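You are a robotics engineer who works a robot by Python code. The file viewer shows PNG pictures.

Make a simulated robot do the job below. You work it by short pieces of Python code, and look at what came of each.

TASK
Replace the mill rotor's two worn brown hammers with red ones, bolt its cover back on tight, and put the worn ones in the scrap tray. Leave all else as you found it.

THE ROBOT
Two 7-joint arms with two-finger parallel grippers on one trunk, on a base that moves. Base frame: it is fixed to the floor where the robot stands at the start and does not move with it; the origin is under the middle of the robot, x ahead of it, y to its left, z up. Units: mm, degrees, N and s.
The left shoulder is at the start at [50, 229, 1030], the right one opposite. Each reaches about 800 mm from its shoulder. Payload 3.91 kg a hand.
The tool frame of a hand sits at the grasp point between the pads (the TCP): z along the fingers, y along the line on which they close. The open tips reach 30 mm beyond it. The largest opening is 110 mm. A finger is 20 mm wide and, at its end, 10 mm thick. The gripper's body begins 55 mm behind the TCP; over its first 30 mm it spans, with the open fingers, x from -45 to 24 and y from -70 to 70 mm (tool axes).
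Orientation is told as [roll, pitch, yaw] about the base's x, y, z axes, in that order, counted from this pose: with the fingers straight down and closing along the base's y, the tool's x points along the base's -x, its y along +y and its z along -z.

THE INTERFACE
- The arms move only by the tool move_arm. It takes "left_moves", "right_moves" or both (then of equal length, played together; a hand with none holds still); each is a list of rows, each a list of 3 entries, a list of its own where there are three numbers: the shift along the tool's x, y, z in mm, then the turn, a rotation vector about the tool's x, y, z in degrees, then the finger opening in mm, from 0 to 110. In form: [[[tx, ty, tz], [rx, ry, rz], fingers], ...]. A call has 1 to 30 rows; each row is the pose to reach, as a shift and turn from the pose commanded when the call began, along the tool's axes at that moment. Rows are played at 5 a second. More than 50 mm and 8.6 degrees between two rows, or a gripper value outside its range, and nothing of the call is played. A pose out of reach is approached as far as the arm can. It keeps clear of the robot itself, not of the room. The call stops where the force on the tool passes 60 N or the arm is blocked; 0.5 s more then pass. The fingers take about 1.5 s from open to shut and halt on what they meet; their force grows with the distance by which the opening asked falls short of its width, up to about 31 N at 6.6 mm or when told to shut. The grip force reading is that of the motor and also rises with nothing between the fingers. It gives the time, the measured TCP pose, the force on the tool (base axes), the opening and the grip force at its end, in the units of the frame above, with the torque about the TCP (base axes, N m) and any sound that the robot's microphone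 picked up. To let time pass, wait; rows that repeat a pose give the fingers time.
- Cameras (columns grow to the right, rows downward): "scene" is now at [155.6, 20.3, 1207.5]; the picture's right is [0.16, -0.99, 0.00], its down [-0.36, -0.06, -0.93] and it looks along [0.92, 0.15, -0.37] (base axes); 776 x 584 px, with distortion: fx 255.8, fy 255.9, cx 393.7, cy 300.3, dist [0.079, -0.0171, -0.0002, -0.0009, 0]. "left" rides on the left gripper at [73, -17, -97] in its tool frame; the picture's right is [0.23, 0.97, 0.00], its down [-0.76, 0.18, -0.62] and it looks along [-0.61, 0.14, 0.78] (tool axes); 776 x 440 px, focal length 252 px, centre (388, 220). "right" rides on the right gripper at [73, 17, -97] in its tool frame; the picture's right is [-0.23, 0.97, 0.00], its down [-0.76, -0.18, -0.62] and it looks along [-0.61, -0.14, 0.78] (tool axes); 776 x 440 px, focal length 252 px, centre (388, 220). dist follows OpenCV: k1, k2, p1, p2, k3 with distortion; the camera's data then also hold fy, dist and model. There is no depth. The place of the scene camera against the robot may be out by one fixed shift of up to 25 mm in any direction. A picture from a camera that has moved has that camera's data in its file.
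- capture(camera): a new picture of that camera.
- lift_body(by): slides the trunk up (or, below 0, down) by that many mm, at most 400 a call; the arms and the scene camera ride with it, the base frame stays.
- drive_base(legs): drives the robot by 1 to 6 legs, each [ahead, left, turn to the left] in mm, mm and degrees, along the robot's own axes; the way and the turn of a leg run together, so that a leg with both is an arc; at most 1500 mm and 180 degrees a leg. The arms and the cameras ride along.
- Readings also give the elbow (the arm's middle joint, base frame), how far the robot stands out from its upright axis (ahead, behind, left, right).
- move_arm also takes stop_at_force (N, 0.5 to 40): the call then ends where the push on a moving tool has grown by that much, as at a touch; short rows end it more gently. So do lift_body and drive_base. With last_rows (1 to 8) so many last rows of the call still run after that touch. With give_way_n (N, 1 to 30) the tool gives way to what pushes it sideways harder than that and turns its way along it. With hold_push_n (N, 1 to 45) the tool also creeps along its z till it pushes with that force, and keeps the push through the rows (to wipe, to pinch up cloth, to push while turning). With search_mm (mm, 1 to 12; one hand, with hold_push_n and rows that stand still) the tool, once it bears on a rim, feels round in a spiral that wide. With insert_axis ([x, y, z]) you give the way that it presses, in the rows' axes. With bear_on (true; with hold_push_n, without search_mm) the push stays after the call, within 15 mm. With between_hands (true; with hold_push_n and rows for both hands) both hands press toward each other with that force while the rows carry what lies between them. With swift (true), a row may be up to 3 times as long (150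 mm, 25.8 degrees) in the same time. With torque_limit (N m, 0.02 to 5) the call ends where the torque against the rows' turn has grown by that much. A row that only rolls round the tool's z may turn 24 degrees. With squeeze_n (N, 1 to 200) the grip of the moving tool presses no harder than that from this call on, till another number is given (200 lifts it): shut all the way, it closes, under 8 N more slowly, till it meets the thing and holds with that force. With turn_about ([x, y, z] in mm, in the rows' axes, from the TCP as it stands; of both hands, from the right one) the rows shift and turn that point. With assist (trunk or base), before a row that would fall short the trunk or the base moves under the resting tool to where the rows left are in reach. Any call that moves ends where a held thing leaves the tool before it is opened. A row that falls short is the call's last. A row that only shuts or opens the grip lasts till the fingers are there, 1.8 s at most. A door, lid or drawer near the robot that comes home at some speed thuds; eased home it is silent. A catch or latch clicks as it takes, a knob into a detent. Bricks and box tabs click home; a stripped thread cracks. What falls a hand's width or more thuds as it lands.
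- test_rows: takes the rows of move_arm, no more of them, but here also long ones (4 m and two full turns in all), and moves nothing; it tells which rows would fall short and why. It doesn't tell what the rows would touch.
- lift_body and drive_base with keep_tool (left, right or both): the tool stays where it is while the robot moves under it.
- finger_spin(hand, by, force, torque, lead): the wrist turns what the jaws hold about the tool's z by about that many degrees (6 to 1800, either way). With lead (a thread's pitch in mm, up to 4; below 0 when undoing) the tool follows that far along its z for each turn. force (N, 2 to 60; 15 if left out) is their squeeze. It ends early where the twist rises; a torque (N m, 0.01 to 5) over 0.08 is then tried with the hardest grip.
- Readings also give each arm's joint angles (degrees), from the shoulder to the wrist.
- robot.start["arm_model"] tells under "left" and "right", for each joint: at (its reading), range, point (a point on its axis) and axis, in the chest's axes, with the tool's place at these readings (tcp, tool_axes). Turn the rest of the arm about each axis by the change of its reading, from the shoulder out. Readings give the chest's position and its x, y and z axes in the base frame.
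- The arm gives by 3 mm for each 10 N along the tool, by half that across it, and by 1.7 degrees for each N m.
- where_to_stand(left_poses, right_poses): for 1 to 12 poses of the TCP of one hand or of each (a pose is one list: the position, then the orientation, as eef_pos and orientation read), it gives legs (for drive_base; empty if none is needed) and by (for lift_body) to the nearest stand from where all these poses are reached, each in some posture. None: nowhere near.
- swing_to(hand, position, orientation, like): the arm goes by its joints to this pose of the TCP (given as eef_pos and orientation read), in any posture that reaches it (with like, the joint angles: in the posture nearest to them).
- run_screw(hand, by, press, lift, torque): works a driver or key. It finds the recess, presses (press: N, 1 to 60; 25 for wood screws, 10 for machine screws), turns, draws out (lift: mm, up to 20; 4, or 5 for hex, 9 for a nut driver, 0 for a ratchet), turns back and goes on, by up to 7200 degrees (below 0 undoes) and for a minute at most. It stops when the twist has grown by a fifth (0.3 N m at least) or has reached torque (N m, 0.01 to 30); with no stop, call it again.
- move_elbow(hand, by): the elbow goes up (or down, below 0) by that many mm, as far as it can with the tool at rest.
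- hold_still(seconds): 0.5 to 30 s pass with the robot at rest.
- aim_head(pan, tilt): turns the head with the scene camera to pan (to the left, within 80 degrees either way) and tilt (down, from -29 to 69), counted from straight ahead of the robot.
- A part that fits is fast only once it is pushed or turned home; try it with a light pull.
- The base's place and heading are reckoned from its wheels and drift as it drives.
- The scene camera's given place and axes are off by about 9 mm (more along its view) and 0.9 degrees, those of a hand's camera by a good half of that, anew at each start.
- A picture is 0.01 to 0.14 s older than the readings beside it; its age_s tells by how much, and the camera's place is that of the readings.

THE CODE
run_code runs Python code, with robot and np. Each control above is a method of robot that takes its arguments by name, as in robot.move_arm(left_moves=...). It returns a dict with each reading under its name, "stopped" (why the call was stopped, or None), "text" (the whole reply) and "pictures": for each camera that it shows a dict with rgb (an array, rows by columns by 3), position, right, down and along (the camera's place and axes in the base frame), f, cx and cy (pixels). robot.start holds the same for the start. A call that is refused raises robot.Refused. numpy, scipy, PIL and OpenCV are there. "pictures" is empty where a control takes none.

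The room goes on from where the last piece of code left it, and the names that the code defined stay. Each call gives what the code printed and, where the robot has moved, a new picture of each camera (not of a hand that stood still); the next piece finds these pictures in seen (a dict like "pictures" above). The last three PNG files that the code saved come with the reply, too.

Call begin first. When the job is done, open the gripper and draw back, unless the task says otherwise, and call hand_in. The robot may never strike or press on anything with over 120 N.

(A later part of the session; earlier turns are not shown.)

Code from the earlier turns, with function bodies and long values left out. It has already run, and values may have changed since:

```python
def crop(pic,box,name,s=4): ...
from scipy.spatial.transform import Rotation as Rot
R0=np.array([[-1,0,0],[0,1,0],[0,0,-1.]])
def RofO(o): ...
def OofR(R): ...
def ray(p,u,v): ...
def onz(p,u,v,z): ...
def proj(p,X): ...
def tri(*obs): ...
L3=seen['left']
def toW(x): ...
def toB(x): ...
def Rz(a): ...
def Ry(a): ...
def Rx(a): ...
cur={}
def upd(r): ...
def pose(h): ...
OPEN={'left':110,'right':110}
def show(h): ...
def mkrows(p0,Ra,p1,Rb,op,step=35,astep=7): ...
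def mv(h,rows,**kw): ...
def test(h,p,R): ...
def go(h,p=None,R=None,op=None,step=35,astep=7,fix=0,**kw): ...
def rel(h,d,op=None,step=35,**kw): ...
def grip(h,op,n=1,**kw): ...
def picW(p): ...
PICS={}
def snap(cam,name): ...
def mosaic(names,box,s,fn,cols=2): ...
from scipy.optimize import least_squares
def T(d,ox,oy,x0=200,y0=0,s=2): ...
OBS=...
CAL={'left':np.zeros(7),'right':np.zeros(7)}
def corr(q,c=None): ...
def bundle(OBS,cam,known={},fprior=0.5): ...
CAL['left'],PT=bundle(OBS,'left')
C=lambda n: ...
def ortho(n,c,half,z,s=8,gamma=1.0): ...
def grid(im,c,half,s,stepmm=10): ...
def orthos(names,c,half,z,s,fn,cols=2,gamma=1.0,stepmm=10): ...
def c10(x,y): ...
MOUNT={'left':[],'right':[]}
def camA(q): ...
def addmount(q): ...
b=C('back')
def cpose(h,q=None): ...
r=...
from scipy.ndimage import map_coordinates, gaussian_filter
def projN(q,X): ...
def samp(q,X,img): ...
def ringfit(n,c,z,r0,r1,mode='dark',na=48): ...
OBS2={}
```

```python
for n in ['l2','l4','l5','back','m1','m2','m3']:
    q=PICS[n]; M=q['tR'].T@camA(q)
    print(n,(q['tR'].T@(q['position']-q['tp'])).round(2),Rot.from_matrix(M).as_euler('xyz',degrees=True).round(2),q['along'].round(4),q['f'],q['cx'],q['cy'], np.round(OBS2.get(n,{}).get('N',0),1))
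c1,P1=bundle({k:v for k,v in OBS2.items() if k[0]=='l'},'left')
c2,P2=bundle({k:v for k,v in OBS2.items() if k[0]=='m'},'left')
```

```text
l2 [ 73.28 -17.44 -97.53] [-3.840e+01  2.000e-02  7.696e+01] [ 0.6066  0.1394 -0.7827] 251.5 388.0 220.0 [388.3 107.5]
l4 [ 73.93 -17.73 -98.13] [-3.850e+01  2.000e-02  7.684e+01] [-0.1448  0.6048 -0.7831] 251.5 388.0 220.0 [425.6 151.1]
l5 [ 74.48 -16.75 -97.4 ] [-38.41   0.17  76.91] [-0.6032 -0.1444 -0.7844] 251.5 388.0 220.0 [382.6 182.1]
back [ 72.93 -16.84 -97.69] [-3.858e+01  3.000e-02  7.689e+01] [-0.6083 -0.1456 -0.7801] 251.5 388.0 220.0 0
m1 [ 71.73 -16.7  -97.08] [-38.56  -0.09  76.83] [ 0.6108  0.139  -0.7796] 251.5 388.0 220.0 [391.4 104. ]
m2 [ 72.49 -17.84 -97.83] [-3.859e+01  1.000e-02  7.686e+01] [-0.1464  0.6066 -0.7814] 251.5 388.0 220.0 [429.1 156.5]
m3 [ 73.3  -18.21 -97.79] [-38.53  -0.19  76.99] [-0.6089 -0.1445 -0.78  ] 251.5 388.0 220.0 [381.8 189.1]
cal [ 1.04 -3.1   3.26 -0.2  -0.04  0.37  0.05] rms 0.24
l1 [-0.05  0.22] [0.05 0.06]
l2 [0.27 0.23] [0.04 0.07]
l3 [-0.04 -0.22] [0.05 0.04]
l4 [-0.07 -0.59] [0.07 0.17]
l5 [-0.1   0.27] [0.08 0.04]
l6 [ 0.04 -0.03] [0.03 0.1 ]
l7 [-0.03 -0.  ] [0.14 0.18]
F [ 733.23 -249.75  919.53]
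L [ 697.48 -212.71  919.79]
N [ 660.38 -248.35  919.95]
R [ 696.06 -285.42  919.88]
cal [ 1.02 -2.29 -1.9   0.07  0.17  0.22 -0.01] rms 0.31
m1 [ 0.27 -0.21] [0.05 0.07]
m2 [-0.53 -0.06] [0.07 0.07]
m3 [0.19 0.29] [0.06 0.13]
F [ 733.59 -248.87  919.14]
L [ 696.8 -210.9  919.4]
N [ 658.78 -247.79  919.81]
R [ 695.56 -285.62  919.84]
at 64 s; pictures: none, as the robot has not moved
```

```python
RC=np.array([696.3,-248.2])
PINS={k:RC+36.5*np.array([np.cos(np.radians(a-1)),np.sin(np.radians(a-1))]) for k,a in dict(F=0,L=90,N=180,R=270).items()}
def rotorfit(n,z=919):
    out=[];OBS2[n]={}
    for k in 'NFLR':
        x=ringfit(n,PINS[k],z,3.0,7.0); x=ringfit(n,x,z,3.6,6.5); out.append(x); OBS2[n][k]=tuple(proj(C(n),[x[0],x[1],z]))
    out=np.array(out); q=C(n)
    print(n,out.mean(0).round(2),'span',np.linalg.norm(out[0,:2]-out[1,:2]).round(2),np.linalg.norm(out[2,:2]-out[3,:2]).round(2),'mnt',(q['tR'].T@(PICS[n]['position']-q['tp'])).round(1),Rot.from_matrix(q['tR'].T@camA(PICS[n])).as_euler('xyz',degrees=True).round(2))
    return out.mean(0)[:2]
i=0
for yaw in (180,90,0):
    for d in ([0,0,0],[6,0,0],[0,6,0],[0,0,12]):
        go('left',np.array([693,-247,1005])+d,Rz(yaw)@R0); upd(robot.hold_still(seconds=0.5))
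        n='n%d'%i; i+=1; addmount(snap('left',n)); rotorfit(n)
```

```text
n0 [ 694.13 -248.48    5.49] span 74.41 73.93 mnt [ 73.7 -18.1 -98.8] [-3.854e+01 -5.000e-02  7.673e+01]
n1 [ 694.58 -249.48    5.45] span 73.68 73.5 mnt [ 72.5 -15.7 -96.3] [-3.857e+01 -4.000e-02  7.688e+01]
n2 [ 694.55 -248.85    5.45] span 74.2 73.77 mnt [ 74.  -16.3 -97.4] [-3.864e+01  4.000e-02  7.686e+01]
n3 [ 694.4  -248.88    5.42] span 73.43 73.24 mnt [ 71.4 -16.2 -97.3] [-3.858e+01  3.000e-02  7.690e+01]
n4 [ 696.57 -245.71    5.39] span 73.5 73.68 mnt [ 71.1 -17.7 -98.7] [-3.851e+01  7.000e-02  7.690e+01]
n5 [ 695.82 -246.38    5.39] span 73.43 73.57 mnt [ 72.8 -17.5 -97.2] [-38.5   -0.18  76.84]
n6 [ 696.18 -247.33    5.35] span 73.86 73.84 mnt [ 74.3 -18.6 -97.7] [-38.63   0.13  76.89]
n7 [ 695.96 -245.88    5.44] span 74.36 74.66 mnt [  73.1  -18.1 -100.7] [-3.855e+01  7.000e-02  7.691e+01]
n8 [ 696.79 -247.12    4.88] span 73.51 73.32 mnt [ 72.1 -15.9 -97. ] [-3.863e+01 -4.000e-02  7.685e+01]
n9 [ 697.37 -247.32    4.94] span 74.24 74.0 mnt [ 73.9 -16.3 -98.1] [-3.857e+01  3.000e-02  7.688e+01]
n10 [ 698.16 -249.14    4.92] span 73.98 73.83 mnt [ 72.  -17.7 -98.5] [-3.858e+01  1.000e-02  7.692e+01]
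n11 [ 697.54 -247.91    4.9 ] span 73.71 73.63 mnt [ 71.4 -18.5 -96.8] [-3.862e+01  6.000e-02  7.681e+01]
at 82 s; pictures: scene, left
```

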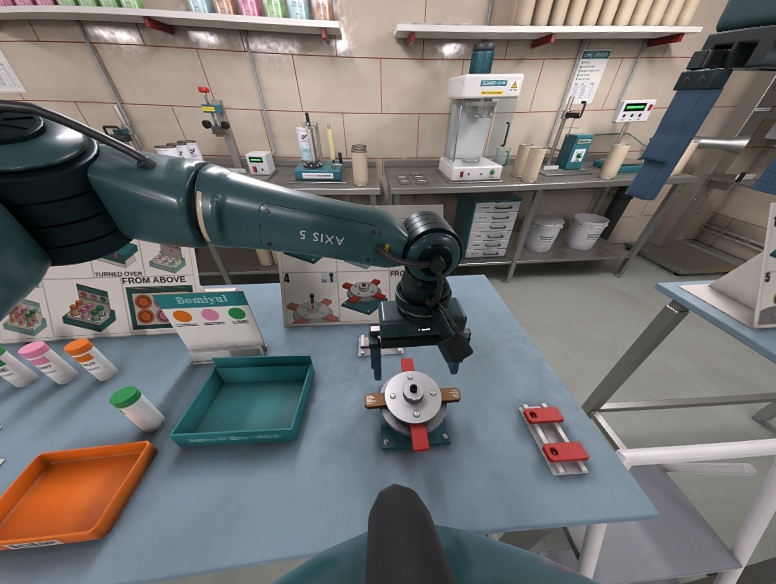

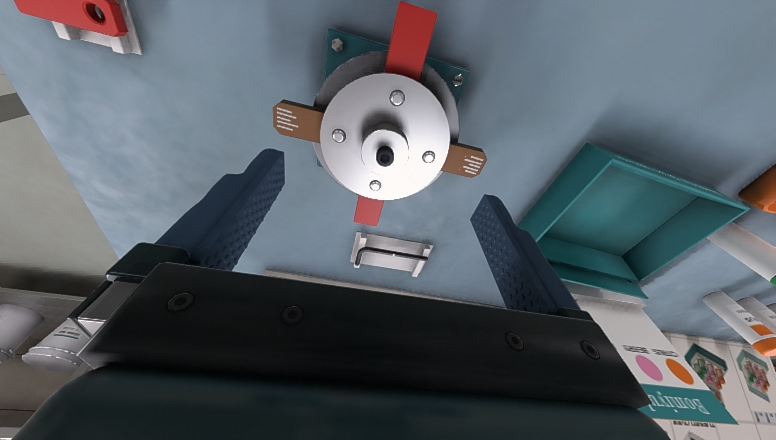

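```python
OB={}
for n,o in OBS2.items():
    OB[n]={(k+'0' if n[0]=='l' else k):v for k,v in o.items()}
for n,o in OBS.items():
    OB.setdefault(n,{}).update({k+'0':v for k,v in o.items() if k in('B','NR','NL','FR')})
import io,contextlib
buf=io.StringIO()
with contextlib.redirect_stdout(buf): CAL['left'],P3=bundle(OB,'left',fprior=0.1)
print(CAL['left'].round(2),{k:v.round(2).tolist() for k,v in P3.items()})
RC=np.mean([P3[k][:2] for k in 'NFLR'],0); print(RC)
def mount(h):
    if len(MOUNT[h])<4:
        s=-1 if h=='left' else 1
        m=np.array([72.7,17.1*s,-97.6])
        return m,(Rot.from_matrix([b for a,b in MOUNT[h]]).mean().as_matrix() if MOUNT[h] else None)
    return np.mean([a for a,b in MOUNT[h]],0),Rot.from_matrix([b for a,b in MOUNT[h]]).mean().as_matrix()
def fused(h,r=None):
    p,R=pose(h)
    if r is not None and h in r.get('pictures',{}):
        q=picW(r['pictures'][h]); q['cam']=h;q['tp'],q['tR']=p,R; addmount(q)
        m,M=mount(h); R2=camA(q)@M.T; p2=q['position']-R2@m
        return (p+p2)/2, Rot.from_matrix([R,R2]).mean().as_matrix()
    return p,R
CMD={h:pose(h) for h in ('left','right')}; NK={'left':1,'right':1}
def sync(h,r=None): CMD[h]=fused(h,r); NK[h]=1
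LAST={}
def mv(h,rows,learn=True,**kw):
    r=upd(robot.move_arm(**{h+'_moves':rows},**kw)); OPEN[h]=rows[-1][2]
    p0,Ra=CMD[h]; LAST[h]=fused(h,r)
    if r['stopped'] or any(k in kw for k in('hold_push_n','give_way_n','turn_about')):
        CMD[h]=LAST[h]; NK[h]=1
    else:
        p=p0+Ra@np.array(rows[-1][0],float); R=Ra@Rot.from_rotvec(rows[-1][1],degrees=True).as_matrix()
        if learn and np.linalg.norm(cur[h+'_force'])<4:
            NK[h]=min(NK[h]+1,6); k=1/NK[h]
            e=LAST[h][0]-p
            if np.linalg.norm(e)>4: print('!! off by',e.round(1)); k=1; NK[h]=1
            p=p+k*e; R=Rot.from_rotvec(k*Rot.from_matrix(LAST[h][1]@R.T).as_rotvec()).as_matrix()@R
        CMD[h]=(p,R)
    return r
def go(h,p=None,R=None,op=None,step=35,astep=7,**kw):
    p0,Ra=CMD[h]
    p=p0 if p is None else np.array(p,float); R=Ra if R is None else R
    op=OPEN[h] if op is None else op
    rows=mkrows(p0,Ra,p,R,op,step,astep)
    r=mv(h,rows[:30],**kw)
    if r['stopped']: print('STOP',r['stopped']); return r
    if len(rows)>30: return go(h,p,R,op,step,astep,**kw)
    return r
def rel(h,d,op=None,step=35,**kw): return go(h,CMD[h][0]+np.array(d,float),None,op,step,**kw)
def show(h):
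    p,R=LAST.get(h,pose(h))
    print(h,'p',p.round(1),'cmd',CMD[h][0].round(1),'rpy',OofR(R).round(1),'F',toW(cur[h+'_force']).round(1),'T',toW(cur[h+'_wrist_torque']).round(2),'open',cur[h+'_opening'],'grip',cur[h+'_grip_force'],'q',cur[h+'_joint angles'])
def still(h,n=4):
    r=mv(h,[[[0,0,0],[0,0,0],OPEN[h]]]*n,learn=False); return toW(r[h+'_force']),toW(r[h+'_wrist_torque'])
go('left',[*RC,1000],R0,op=0); grip('left',0); show('left')
go('left',[*RC,980],R0); show('left'); snap('left','closed')
r=go('left',[*RC,965],R0,step=1,stop_at_force=2); show('left'); print(r['text'])
rel('left',[0,0,10]); show('left')
```

```text
[ 1.38 -3.63  2.95 -0.35 -0.1   0.33  0.01] {'B0': [696.87, -249.04, 939.62], 'F': [732.1, -248.91, 922.78], 'F0': [733.34, -249.75, 919.33], 'FR0': [747.74, -301.74, 868.62], 'L': [696.75, -212.27, 922.87], 'L0': [697.49, -212.62, 919.55], 'N': [660.04, -247.43, 922.8], 'N0': [660.31, -248.33, 919.72], 'NL0': [646.01, -196.86, 869.41], 'NR0': [644.07, -299.9, 868.37], 'R': [695.42, -284.04, 922.84], 'R0': [696.09, -285.5, 919.63]}
[ 696.07751933 -248.16402437]
left p [ 698.  -249.4  999.3] cmd [ 697.4 -249.   999.6] rpy [ 0.1 -0.2 -0. ] F [ 0.2 -0.7 -0.8] T [ 0.03 -0.02  0.02] open 0.0 grip 24.3 q [102.6, 3.7, -105.1, 94.3, -78.2, 75.2, -92.5]
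left p [ 695.4 -246.8  978. ] cmd [ 695.9 -247.8  979.5] rpy [ 0.1 -0.2 -0. ] F [-0.2  0.  -0.3] T [0.   0.01 0.02] open 0.0 grip 24.2 q [100.8, 3.5, -106.7, 94.7, -80.2, 73.4, -91.7]
STOP stopped in row 9 (left hand): the force on the tool changed by as much as was asked; the commanded pose now lies on the row's line, as far along as the tool got
left p [ 697.7 -248.5  972.1] cmd [ 697.7 -248.5  972.1] rpy [ 0.1 -0.2 -0. ] F [-1.  -0.6  2.7] T [ 0.02  0.06 -0.02] open 0.0 grip 23.8 q [100.1, 3.3, -107.2, 94.5, -80.9, 72.9, -91.6]
t: 86.0
left_eef_pos: [735.7, -85.2, 972.1]
left_orientation: [0.1, -0.2, 13.0]
left_force: [-0.8, -0.8, 2.7]
left_wrist_torque: [0.01, 0.06, -0.02]
left_opening: 0.0
left_grip_force: 23.8
left_joint angles: [100.1, 3.3, -107.2, 94.5, -80.9, 72.9, -91.6]
left_elbow: [640.7, 189.2, 1247.0]
right_eef_pos: [758.2, -328.3, 1288.1]
right_orientation: [0.0, 0.0, 12.9]
right_force: [-0.1, -0.3, -0.3]
right_wrist_torque: [-0.01, 0.04, -0.03]
right_opening: 110.2
right_grip_force: 0.2
right_joint angles: [144.0, 58.6, -104.9, 100.7, -55.6, 115.4, -133.6]
right_elbow: [608.7, -548.9, 1338.5]
left joints allow a turn about the tool's z of: [80.0, -290.0]
trunk travel left (down, up): [-419.0, 84.0]
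robot x, y, heading: [345.0, -115.1, 12.9]
stands out: [431.0, 295.0, 295.0, 551.0]
chest position: [344.2, -112.1, 1198.9]
chest axes: [[0.975, 0.2221, 0.0001], [-0.2221, 0.975, 0.0], [-0.0001, 0.0, 1.0]]
head pan, tilt: [-5.0, 38.0]
stopped in row 9 (left hand): the force on the tool changed by as much as was asked; the commanded pose now lies on the row's line, as far along as the tool got
left p [ 696.3 -247.7  983. ] cmd [ 697.  -248.1  982.6] rpy [-0.  -0.2 -0. ] F [ 0.2  0.6 -0.5] T [-0.01  0.02  0.01] open 0.0 grip 24.3 q [101.0, 3.6, -106.2, 94.6, -79.9, 73.8, -91.8]
at 87 s; pictures: scene, left
```

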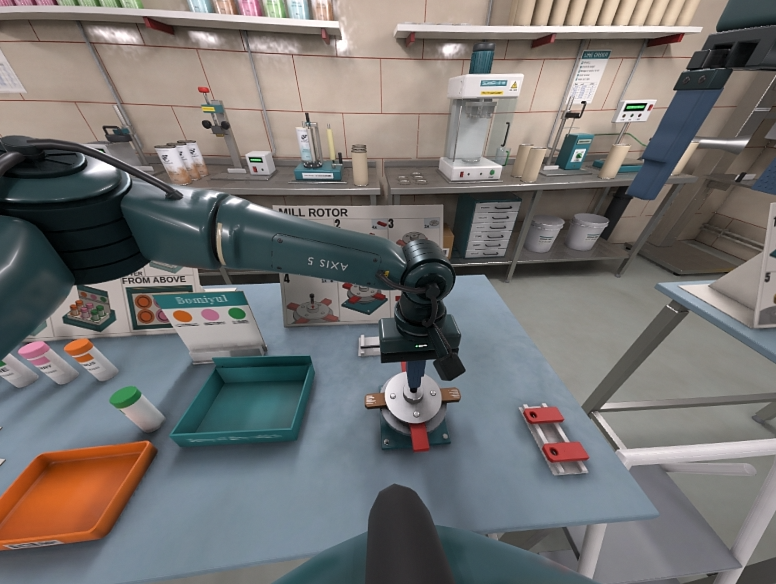

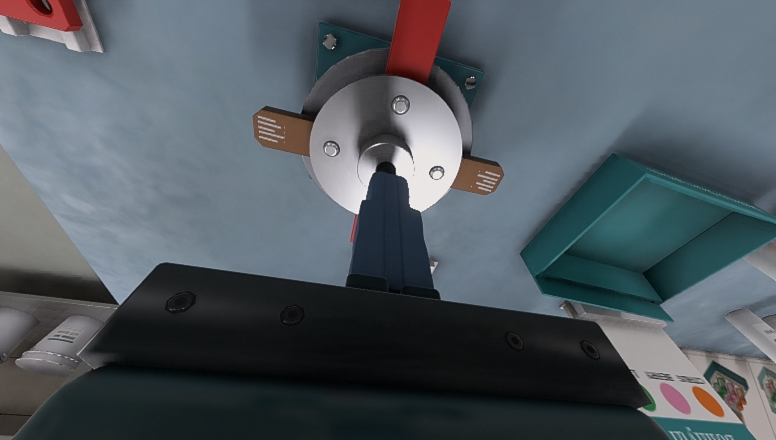

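```python
ZB=972.0
go('left',[*RC,ZB+8],R0,op=30); grip('left',30)
r=go('left',[*RC,ZB-6.3],R0,step=3,stop_at_force=3); show('left')
grip('left',0,2); show('left'); print(still('left'))
snap('left','g0')
for i in range(5):
    mv('left',[[[0,0,0],[0,0,-3],0]]*4,learn=False); show('left')
snap('left','g1')
```

```text
left p [ 695.7 -247.1  965.9] cmd [ 696.  -248.   965.7] rpy [ 0.1  0.3 -0. ] F [0.1 0.3 0.1] T [-0.02  0.01 -0.01] open 29.9 grip 0.1 q [99.2, 3.3, -107.5, 94.2, -81.2, 72.7, -91.8]
left p [ 696.1 -247.9  966. ] cmd [ 696.  -248.   965.8] rpy [-0.1  0.4  0. ] F [ 1.1 -3.1  0. ] T [-0.03  0.03 -0.02] open 11.6 grip 31.4 q [99.2, 3.2, -107.5, 94.1, -81.3, 72.5, -91.8]
(array([ 0.56933282, -3.31298357, -0.7       ]), array([-0.02623593, -0.02473208,  0.01      ]))
left p [ 695.8 -247.8  966. ] cmd [ 696.  -248.   965.8] rpy [-0.5  0.4  3. ] F [ 0.5 -4.4 -0.7] T [-0.19  0.02  0.05] open 11.6 grip 31.2 q [99.2, 3.5, -107.5, 94.4, -81.3, 72.0, -88.7]
left p [ 696.1 -247.8  966.1] cmd [ 696.  -248.   965.8] rpy [-0.1  0.3  6.1] F [ 0.  -2.5  0. ] T [-0.06  0.   -0.01] open 11.6 grip 30.1 q [99.3, 3.2, -107.6, 94.2, -81.2, 72.3, -85.6]
left p [ 696.3 -247.8  966.1] cmd [ 696.  -248.   965.8] rpy [-0.1  0.5  9. ] F [-1.4 -3.  -1.2] T [-0.01  0.04 -0.06] open 11.6 grip 30.9 q [99.3, 3.2, -107.7, 94.1, -81.0, 72.2, -82.8]
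left p [ 696.4 -247.7  966.1] cmd [ 696.  -248.   965.8] rpy [-0.3  0.5 11.6] F [-0.5 -3.6  2.9] T [-0.02  0.03 -0.02] open 11.6 grip 30.8 q [99.4, 3.3, -107.7, 94.2, -81.0, 72.0, -80.2]
left p [ 696.4 -247.8  966.1] cmd [ 696.  -248.   965.8] rpy [-0.1  0.4 15. ] F [-2.5 -2.2 -0.6] T [-0.01  0.02  0.  ] open 11.6 grip 30.8 q [99.6, 3.1, -107.9, 94.2, -81.0, 72.0, -76.7]
at 96 s; pictures: scene, left
```

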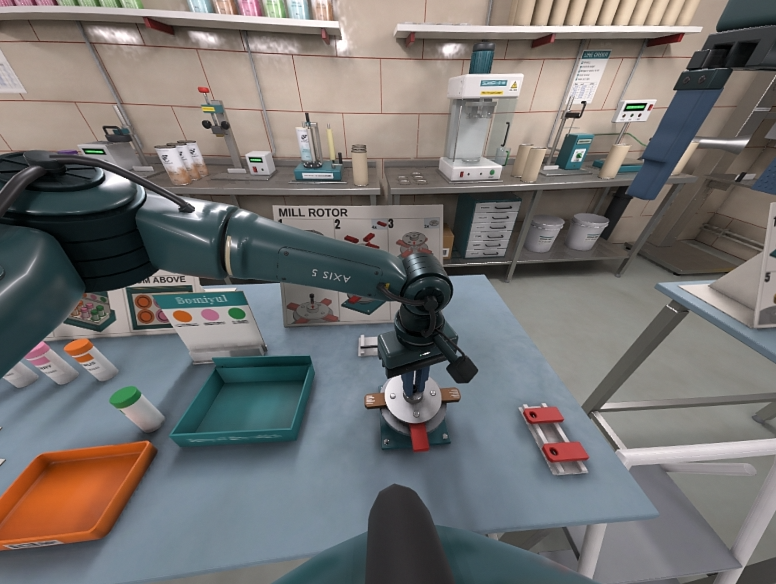

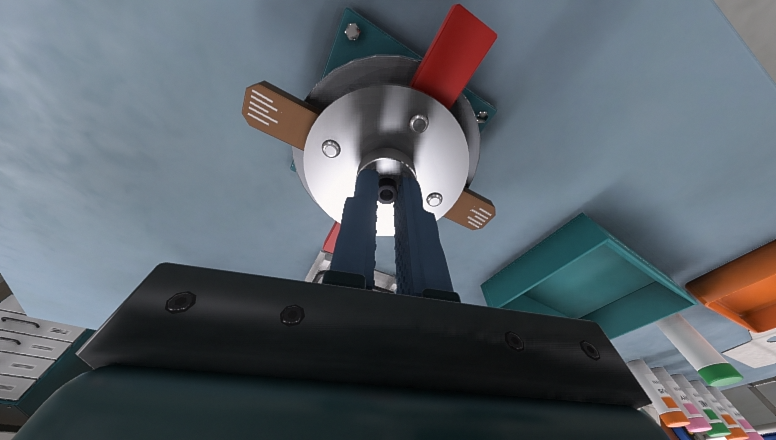

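```python
orthos(['g0','g1'],RC,14,942,22,'a.png',2,0.5,5)
r=mv('left',[[[0,0,0],[0,0,-2.0*i],0] for i in range(1,16)],learn=False,torque_limit=0.15); print(r['stopped']); show('left'); print(still('left'))
snap('left','g2')
orthos(['g0','g1','g2'],RC,11,942,22,'a.png',3,0.5,5)
```

```text
None
left p [ 696.4 -247.6  966.1] cmd [ 696.  -248.   965.8] rpy [ 0.1  0.6 45. ] F [-3.1 -2.  -0.3] T [ 0.01  0.05 -0.04] open 11.6 grip 30.7 q [101.5, 2.7, -109.6, 94.2, -78.8, 70.2, -47.3]
(array([-2.83338048, -1.60373161,  0.5       ]), array([-0.0194874 ,  0.00449902, -0.01      ]))
at 101 s; pictures: scene, left, a.png
```

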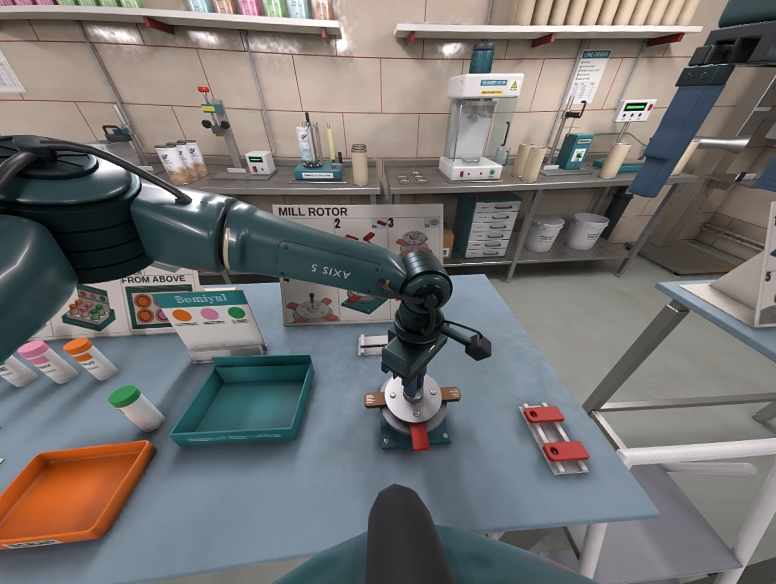

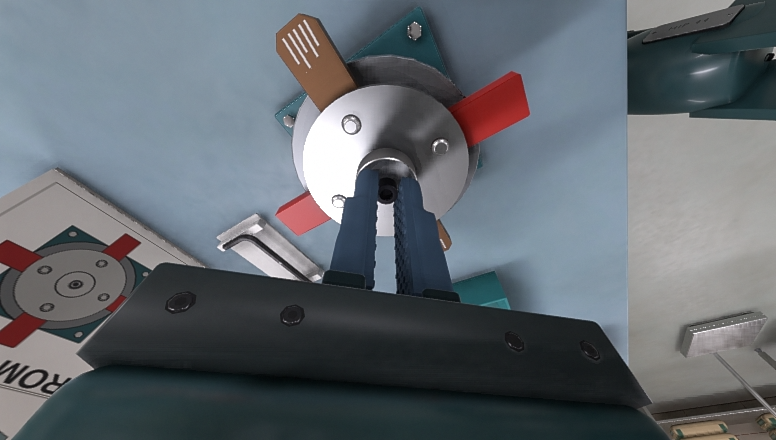

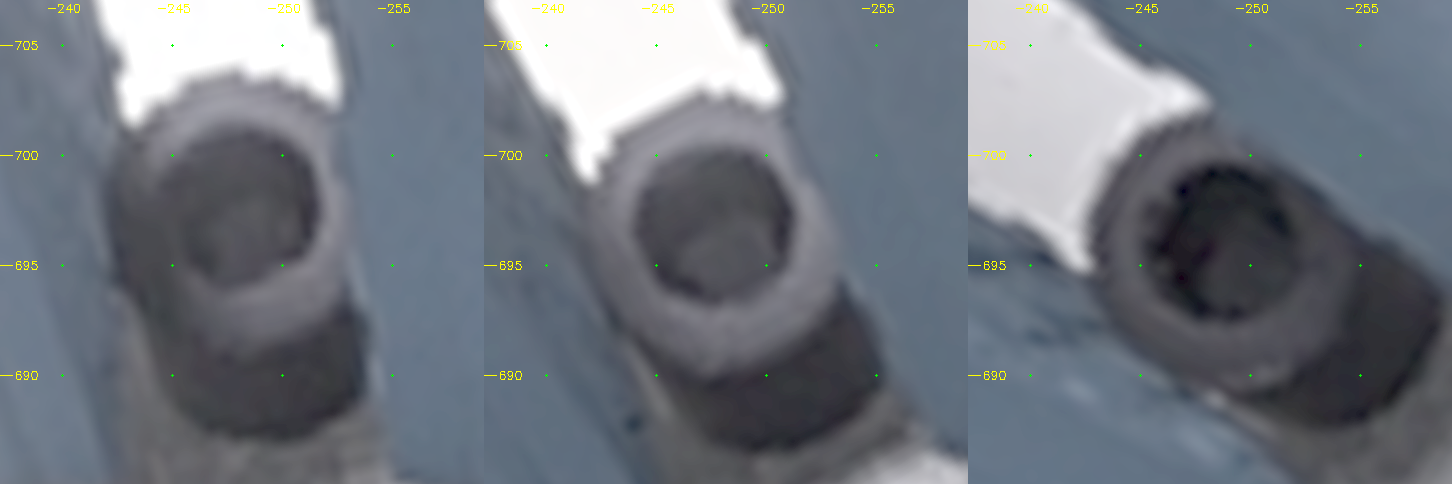

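```python
r=mv('left',[[[0,0,0],[0,0,-3.0*i],0] for i in range(1,16)],learn=False,torque_limit=0.15); print(r['stopped']); show('left')
grip('left',40); rel('left',[0,0,39]); 
go('left',[693,-247,1005],Rz(180)@R0,op=110); upd(robot.hold_still(seconds=0.5)); snap('left','h1'); c=rotorfit('h1')
orthos(['m3','n0','n1','n2','n3','h1'],RC,10,942,22,'a.png',3,0.45,5)
```

```text
None
left p [ 696.3 -247.7  966.2] cmd [ 696.  -248.   965.8] rpy [ 0.3  0.2 90. ] F [-0.5 -0.2  3.2] T [-0.01  0.    0.  ] open 11.6 grip 30.7 q [103.4, 1.9, -111.6, 94.2, -77.0, 68.3, -2.6]
h1 [ 694.64 -249.34    5.46] span 73.85 73.4 mnt [ 73.4 -16.4 -97.1] [-38.53   0.12  76.87]
at 109 s; pictures: scene, left, a.png
```

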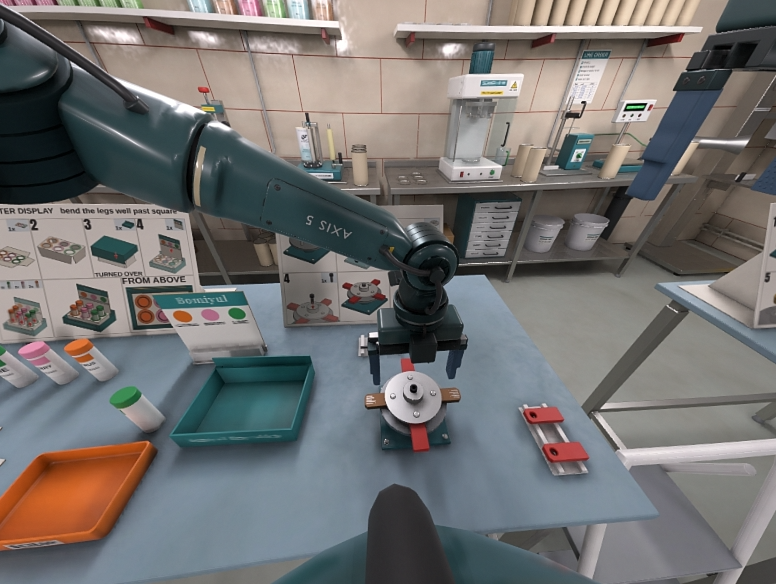

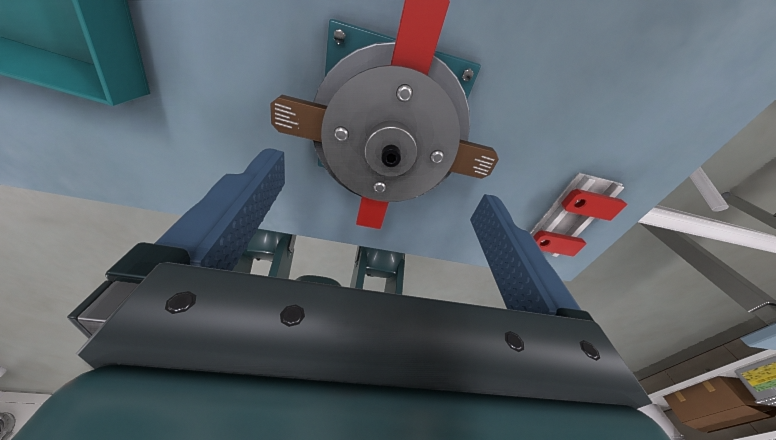

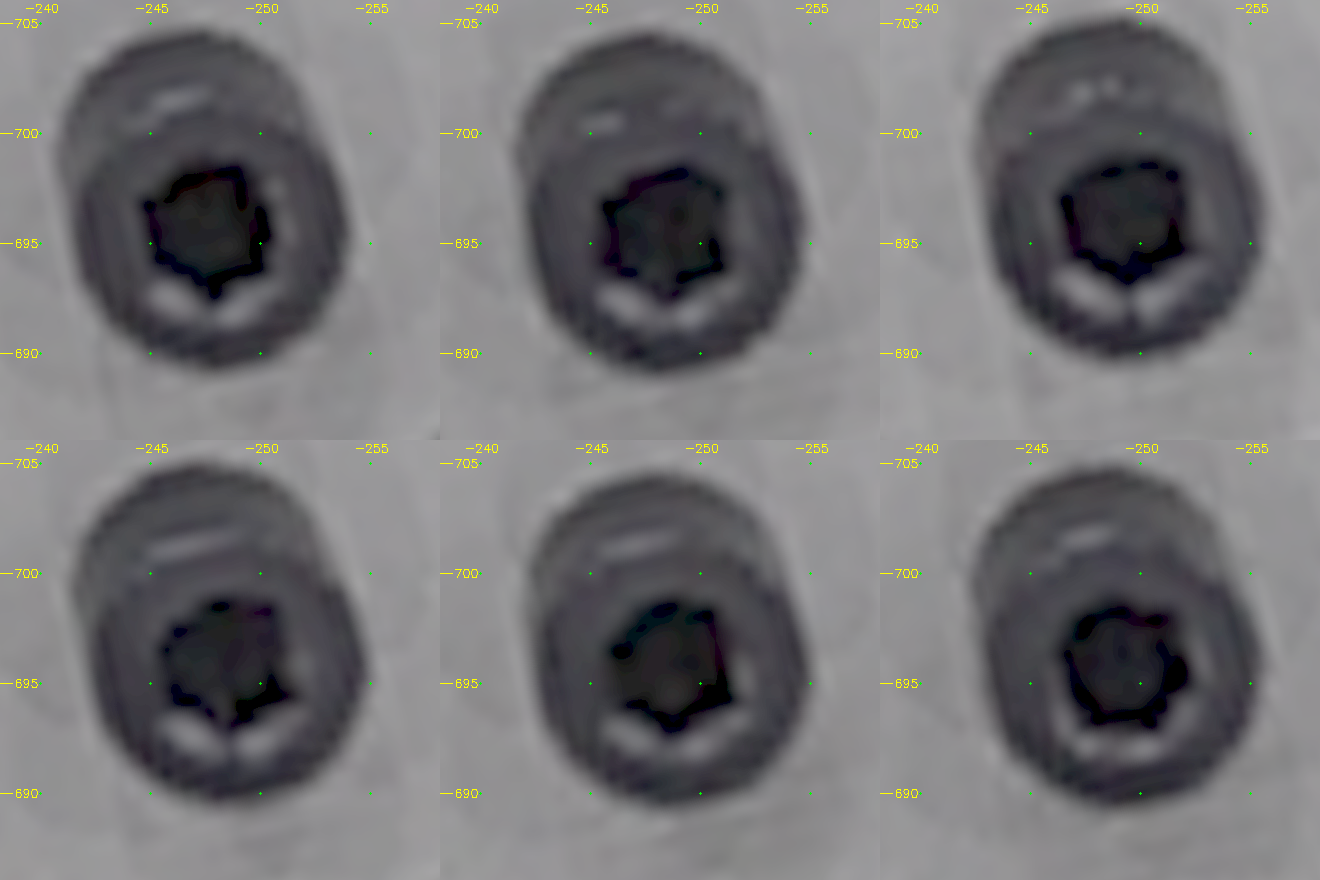

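```python
RC=np.array([695.9,-248.4])
go('left',[*RC,ZB+12],Rz(60)@R0,op=24); grip('left',24)
r=go('left',[*RC,ZB-5.8],None,step=3,stop_at_force=3); show('left')
r=upd(robot.finger_spin(hand='left',by=-1080,force=15,lead=-1.25)); print(r['text']); sync('left'); LAST['left']=pose('left'); show('left')
q=snap('left','t'); crop(q,(300,110,480,260),'a.png',6)
```

```text
left p [ 695.1 -249.7  967.4] cmd [ 695.8 -248.6  966.4] rpy [ 0.1 -0.2 60.2] F [-0.2  0.4  0.7] T [-0.01 -0.02  0.01] open 24.3 grip 0.1 q [101.5, 2.2, -109.7, 94.2, -79.3, 70.4, -31.5]
t: 184.8
left_eef_pos: [734.0, -85.6, 971.5]
left_orientation: [0.3, -0.5, -113.5]
left_force: [-0.1, 0.7, 0.6]
left_mean force: [0.2, 0.16, 0.06]
left_wrist_torque: [0.01, 0.01, -0.05]
left_opening: 21.1
left_grip_force: 0.0
left_joint angles: [93.9, 5.1, -100.9, 94.8, -86.9, 78.6, 142.6]
left_elbow: [644.3, 200.4, 1216.0]
right_eef_pos: [757.6, -328.7, 1288.3]
right_orientation: [0.0, 0.0, 12.9]
right_force: [-0.3, 0.6, 1.3]
right_mean force: [-0.05, -0.15, 0.1]
right_wrist_torque: [0.01, 0.0, -0.01]
right_opening: 110.2
right_grip_force: 0.1
right_joint angles: [144.0, 58.6, -104.9, 100.8, -55.6, 115.3, -133.6]
right_elbow: [609.4, -550.0, 1340.8]
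trunk travel left (down, up): [-420.0, 83.0]
robot x, y, heading: [345.0, -115.1, 12.9]
stands out: [445.0, 295.0, 295.0, 551.0]
chest position: [344.4, -112.9, 1199.4]
chest axes: [[0.975, 0.2221, 0.0], [-0.2221, 0.975, 0.0], [0.0, 0.0, 1.0]]
head pan, tilt: [-5.0, 38.0]
fingers rolled: -1080.0
strokes: 7
left p [ 695.9 -248.5  971.5] cmd [ 695.9 -248.5  971.5] rpy [   0.3   -0.5 -126.5] F [0.1 0.7 0.6] T [ 0.01  0.01 -0.05] open 21.1 grip 0.0 q [93.9, 5.1, -100.9, 94.8, -86.9, 78.6, 142.6]
at 185 s; pictures: scene, left, a.png
```

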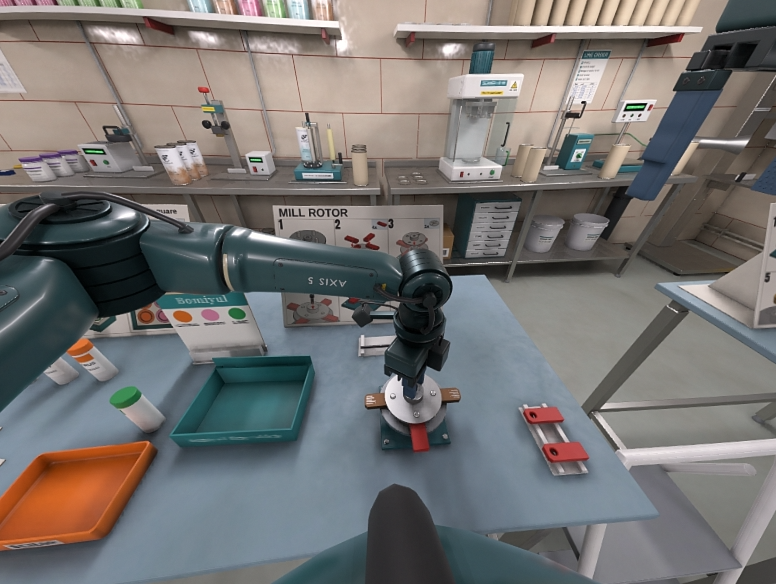

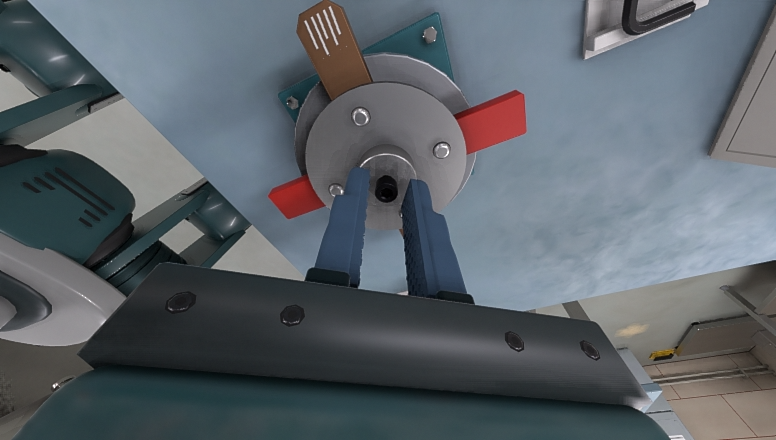

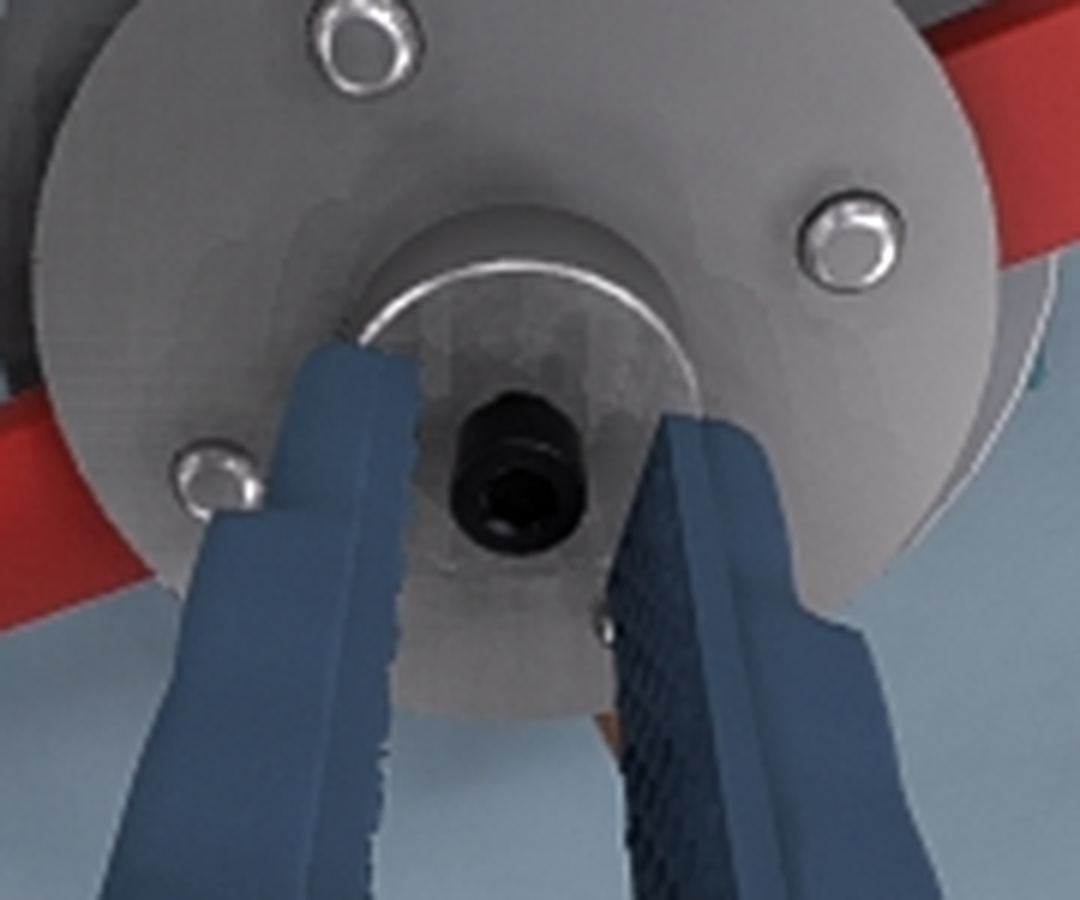

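```python
import datetime; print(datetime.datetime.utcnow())
def brief(r): 
    print([l for l in r['text'].split('\n') if not l.startswith(('right_','left_','trunk','robot x','stands','chest','head'))])
r=upd(robot.finger_spin(hand='left',by=-1800,force=15,lead=-1.25)); brief(r); sync('left'); LAST['left']=pose('left'); show('left')
q=snap('left','t'); crop(q,(300,110,480,260),'a.png',6); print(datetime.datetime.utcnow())
```

```text
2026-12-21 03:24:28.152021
['t: 213.0', 'fingers rolled: -370.0', 'strokes: 3', 'stopped: it has come off its thread and is still held']
left p [ 696.1 -246.3  976.4] cmd [ 696.1 -246.3  976.4] rpy [-1.000e-01 -5.000e-01 -1.165e+02] F [ 0.6  0.8 -0.3] T [ 0.   -0.03 -0.01] open 10.7 grip 13.1 q [89.4, 5.9, -95.1, 94.7, -90.8, 84.4, 152.4]
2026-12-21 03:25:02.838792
at 213 s; pictures: scene, left, a.png
```

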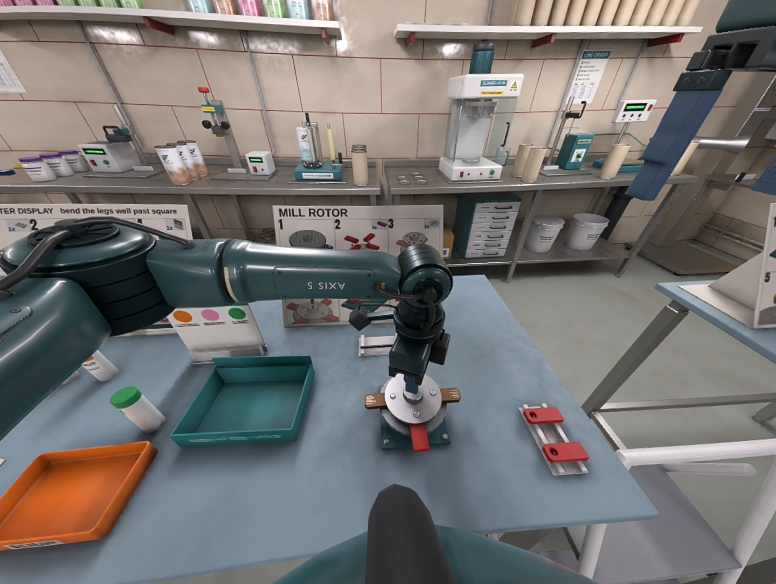

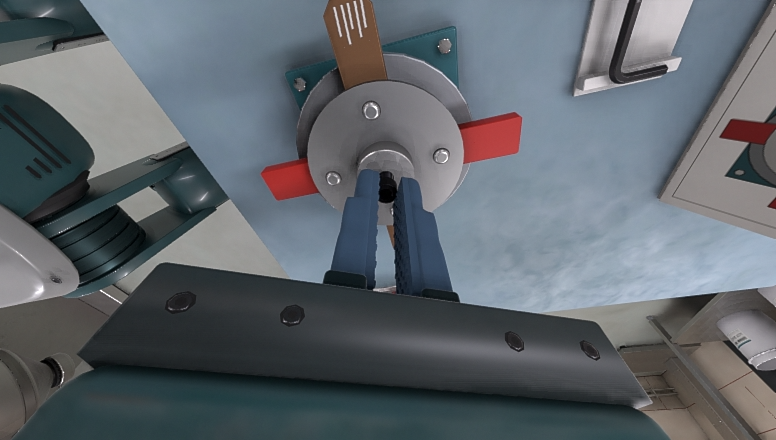

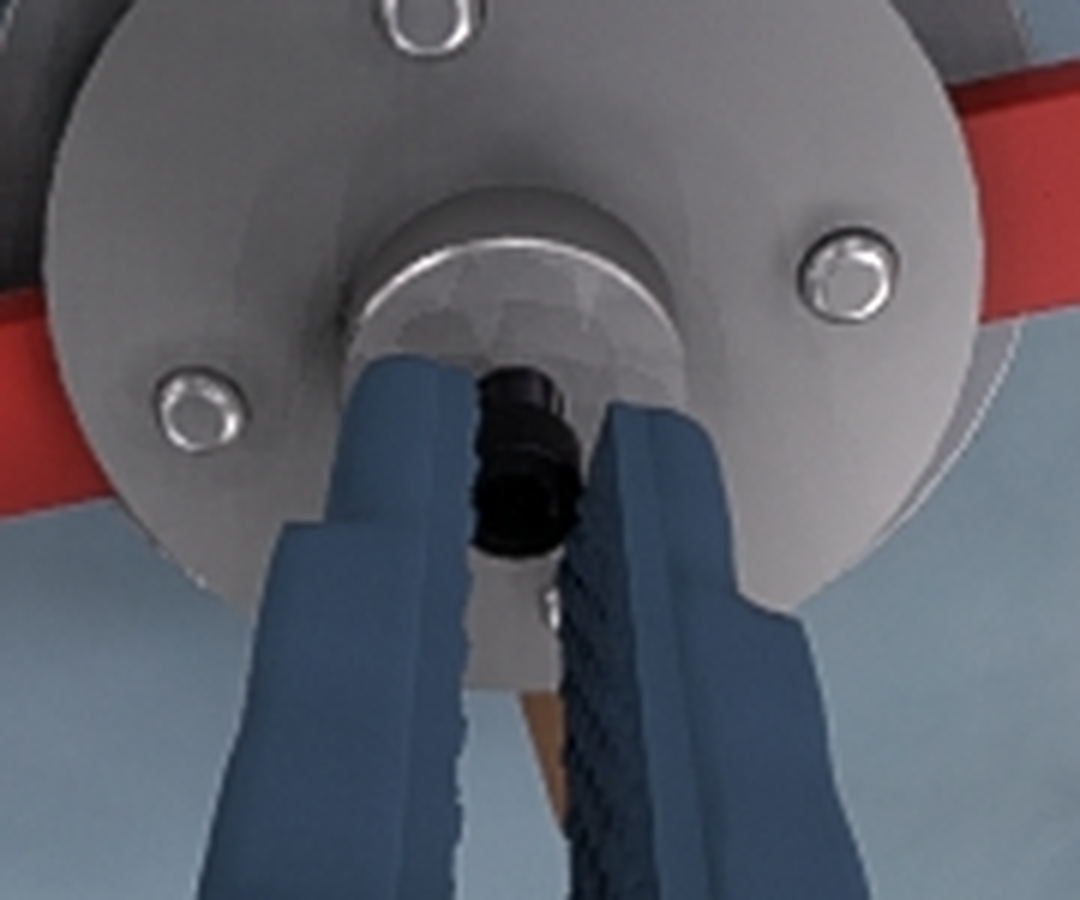

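```python
OPEN['left']=7.7
grip('left',7.7,2); show('left')
r=rel('left',[0,0,-7],step=0.7,stop_at_force=1.5); show('left')
grip('left',30); rel('left',[0,0,20],op=60)
go('left',[*RC,1000],Rz(135)@R0); go('left',[*RC,1000],Rz(44)@R0); show('left')
q=snap('left','t'); crop(q,(280,60,500,260),'a.png',5)
```

```text
left p [ 696.2 -246.4  976.4] cmd [ 696.2 -246.4  976.4] rpy [-1.000e-01 -5.000e-01 -1.165e+02] F [-0.5 -0.2  0.2] T [-0.01  0.   -0.01] open 10.7 grip 14.2 q [89.3, 5.9, -95.1, 94.7, -90.8, 84.4, 152.4]
STOP stopped in row 9 (left hand): the force on the tool changed by as much as was asked; the commanded pose now lies on the row's line, as far along as the tool got
left p [ 697.  -247.6  972. ] cmd [ 697.  -247.6  972. ] rpy [-1.000e-01 -5.000e-01 -1.165e+02] F [-0.7  0.7  0. ] T [ 0.03  0.   -0.01] open 10.7 grip 14.1 q [88.9, 5.8, -95.5, 94.6, -91.3, 84.1, 152.4]
left p [ 694.9 -249.9 1000.2] cmd [ 695.7 -248.7 1000. ] rpy [ 0.   0.  43.8] F [-0.5 -0.5  0.5] T [-0.    0.03  0.02] open 59.7 grip 0.0 q [90.5, 5.6, -92.2, 94.9, -89.8, 87.7, -46.8]
at 224 s; pictures: scene, left, a.png
```

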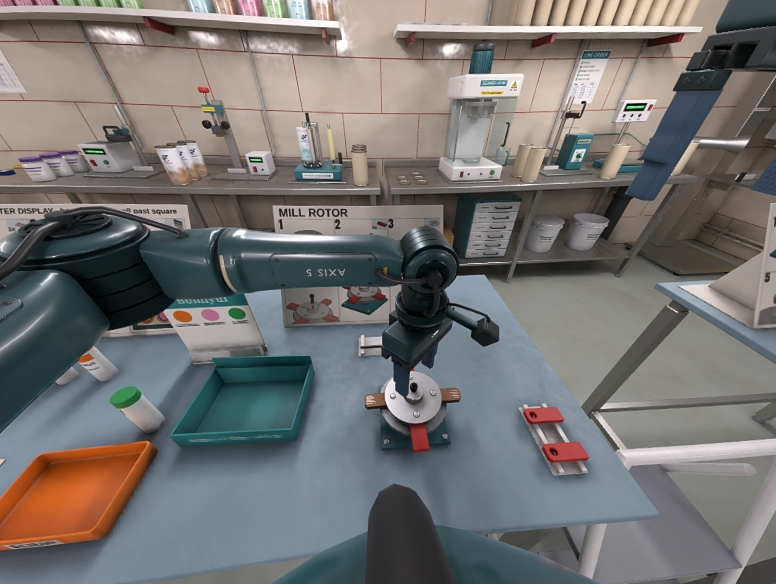

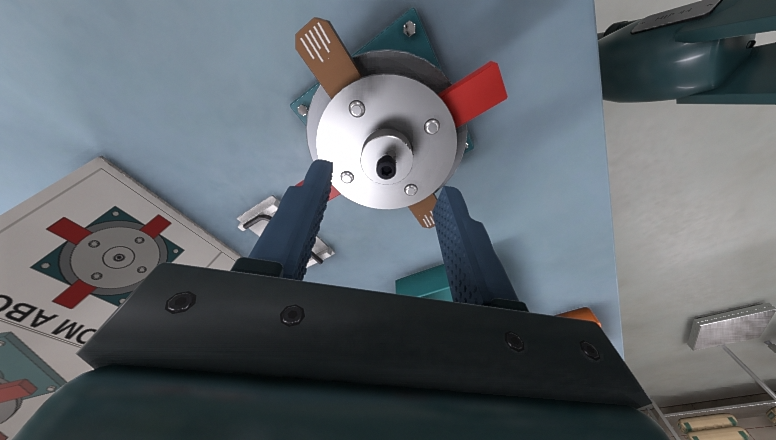

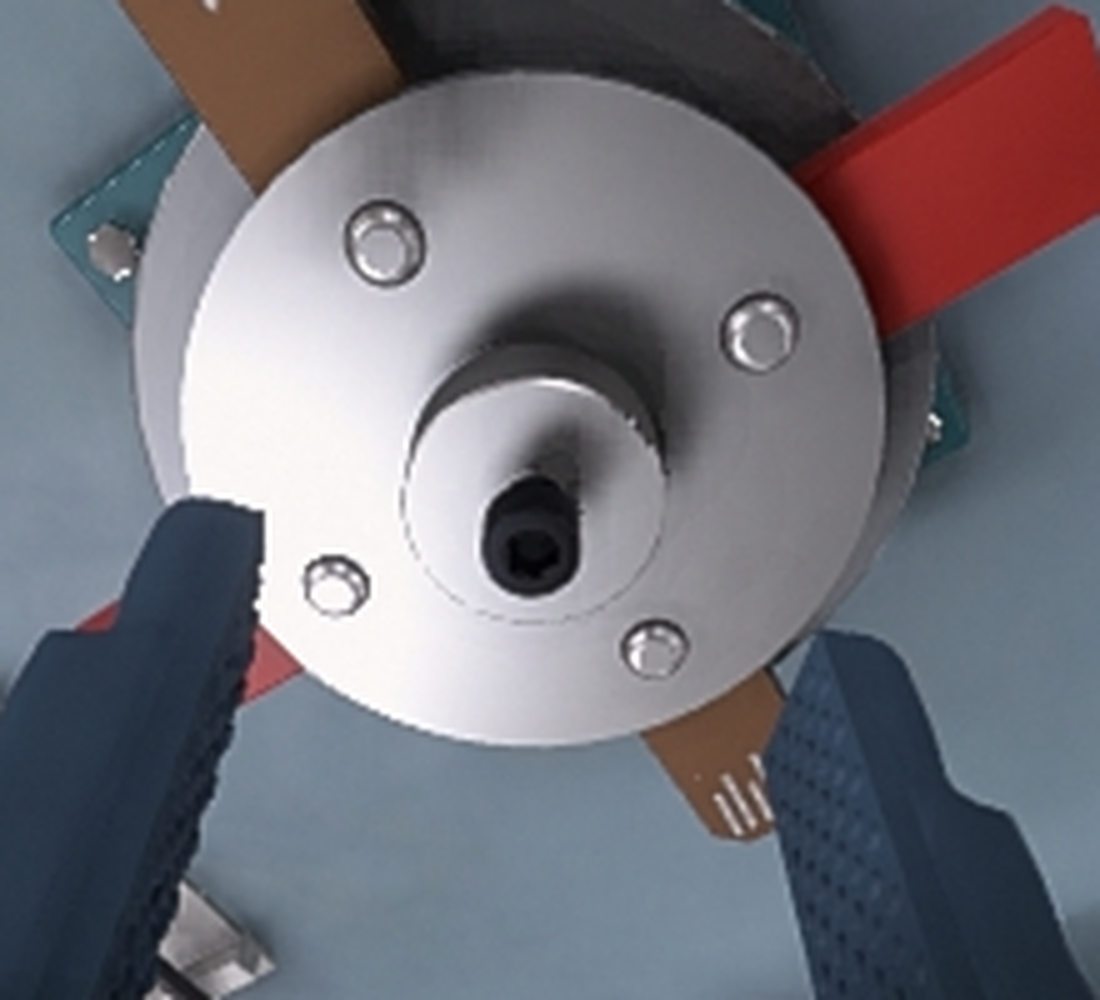

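```python
go('left',[*RC,975],Rz(44)@R0,op=50); grip('left',50); go('left',[*RC,962],Rz(44)@R0,step=4,stop_at_force=3); show('left')
r=go('left',[*RC,944],None,step=1,stop_at_force=2); show('left'); ZC=CMD['left'][0][2]
rel('left',[0,0,2]); go('left',[*RC,CMD['left'][0][2]],Rz(44)@R0); show('left'); print(still('left'))
grip('left',0,2,learn=False); show('left'); print(still('left'))
snap('left','cov0'); COV0=(CMD['left'][0].copy(),CMD['left'][1].copy())
```

```text
left p [ 697.3 -247.8  960.4] cmd [ 696.1 -248.3  961.7] rpy [-0.1  0.  43.8] F [-0.1 -0.2 -0.8] T [ 0.    0.01 -0.01] open 49.9 grip 0.1 q [87.0, 5.6, -95.5, 94.3, -93.6, 84.3, -47.0]
STOP stopped in row 14 (left hand): the force on the tool changed by as much as was asked; the commanded pose now lies on the row's line, as far along as the tool got
left p [ 697.1 -248.8  949.9] cmd [ 697.1 -248.8  949.9] rpy [ 0.   0.  43.8] F [0.6 0.3 0.4] T [0.02 0.01 0.02] open 49.8 grip 0.3 q [86.0, 5.4, -96.4, 93.9, -94.5, 83.5, -47.0]
left p [ 693.8 -249.3  951.7] cmd [ 695.2 -248.7  952.3] rpy [ 0.   0.  44.2] F [-0.6  0.4  0.5] T [ 0.01  0.01 -0.01] open 50.0 grip 0.1 q [86.1, 5.3, -96.3, 94.1, -94.5, 83.6, -46.1]
(array([-0.39720461,  0.50222355,  1.3       ]), array([ 0.0097437 , -0.00224951,  0.01      ]))
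left p [ 693.9 -249.3  951.7] cmd [ 695.2 -248.7  952.3] rpy [-0.1  0.  44.2] F [-0.5 -0.9  0.3] T [-0.02 -0.08 -0.05] open 35.9 grip 30.7 q [86.1, 5.3, -96.3, 94.2, -94.5, 83.6, -46.2]
(array([0.45723334, 0.2023306 , 0.3       ]), array([-0.02772725,  0.05771655,  0.03      ]))
at 234 s; pictures: scene, left
```

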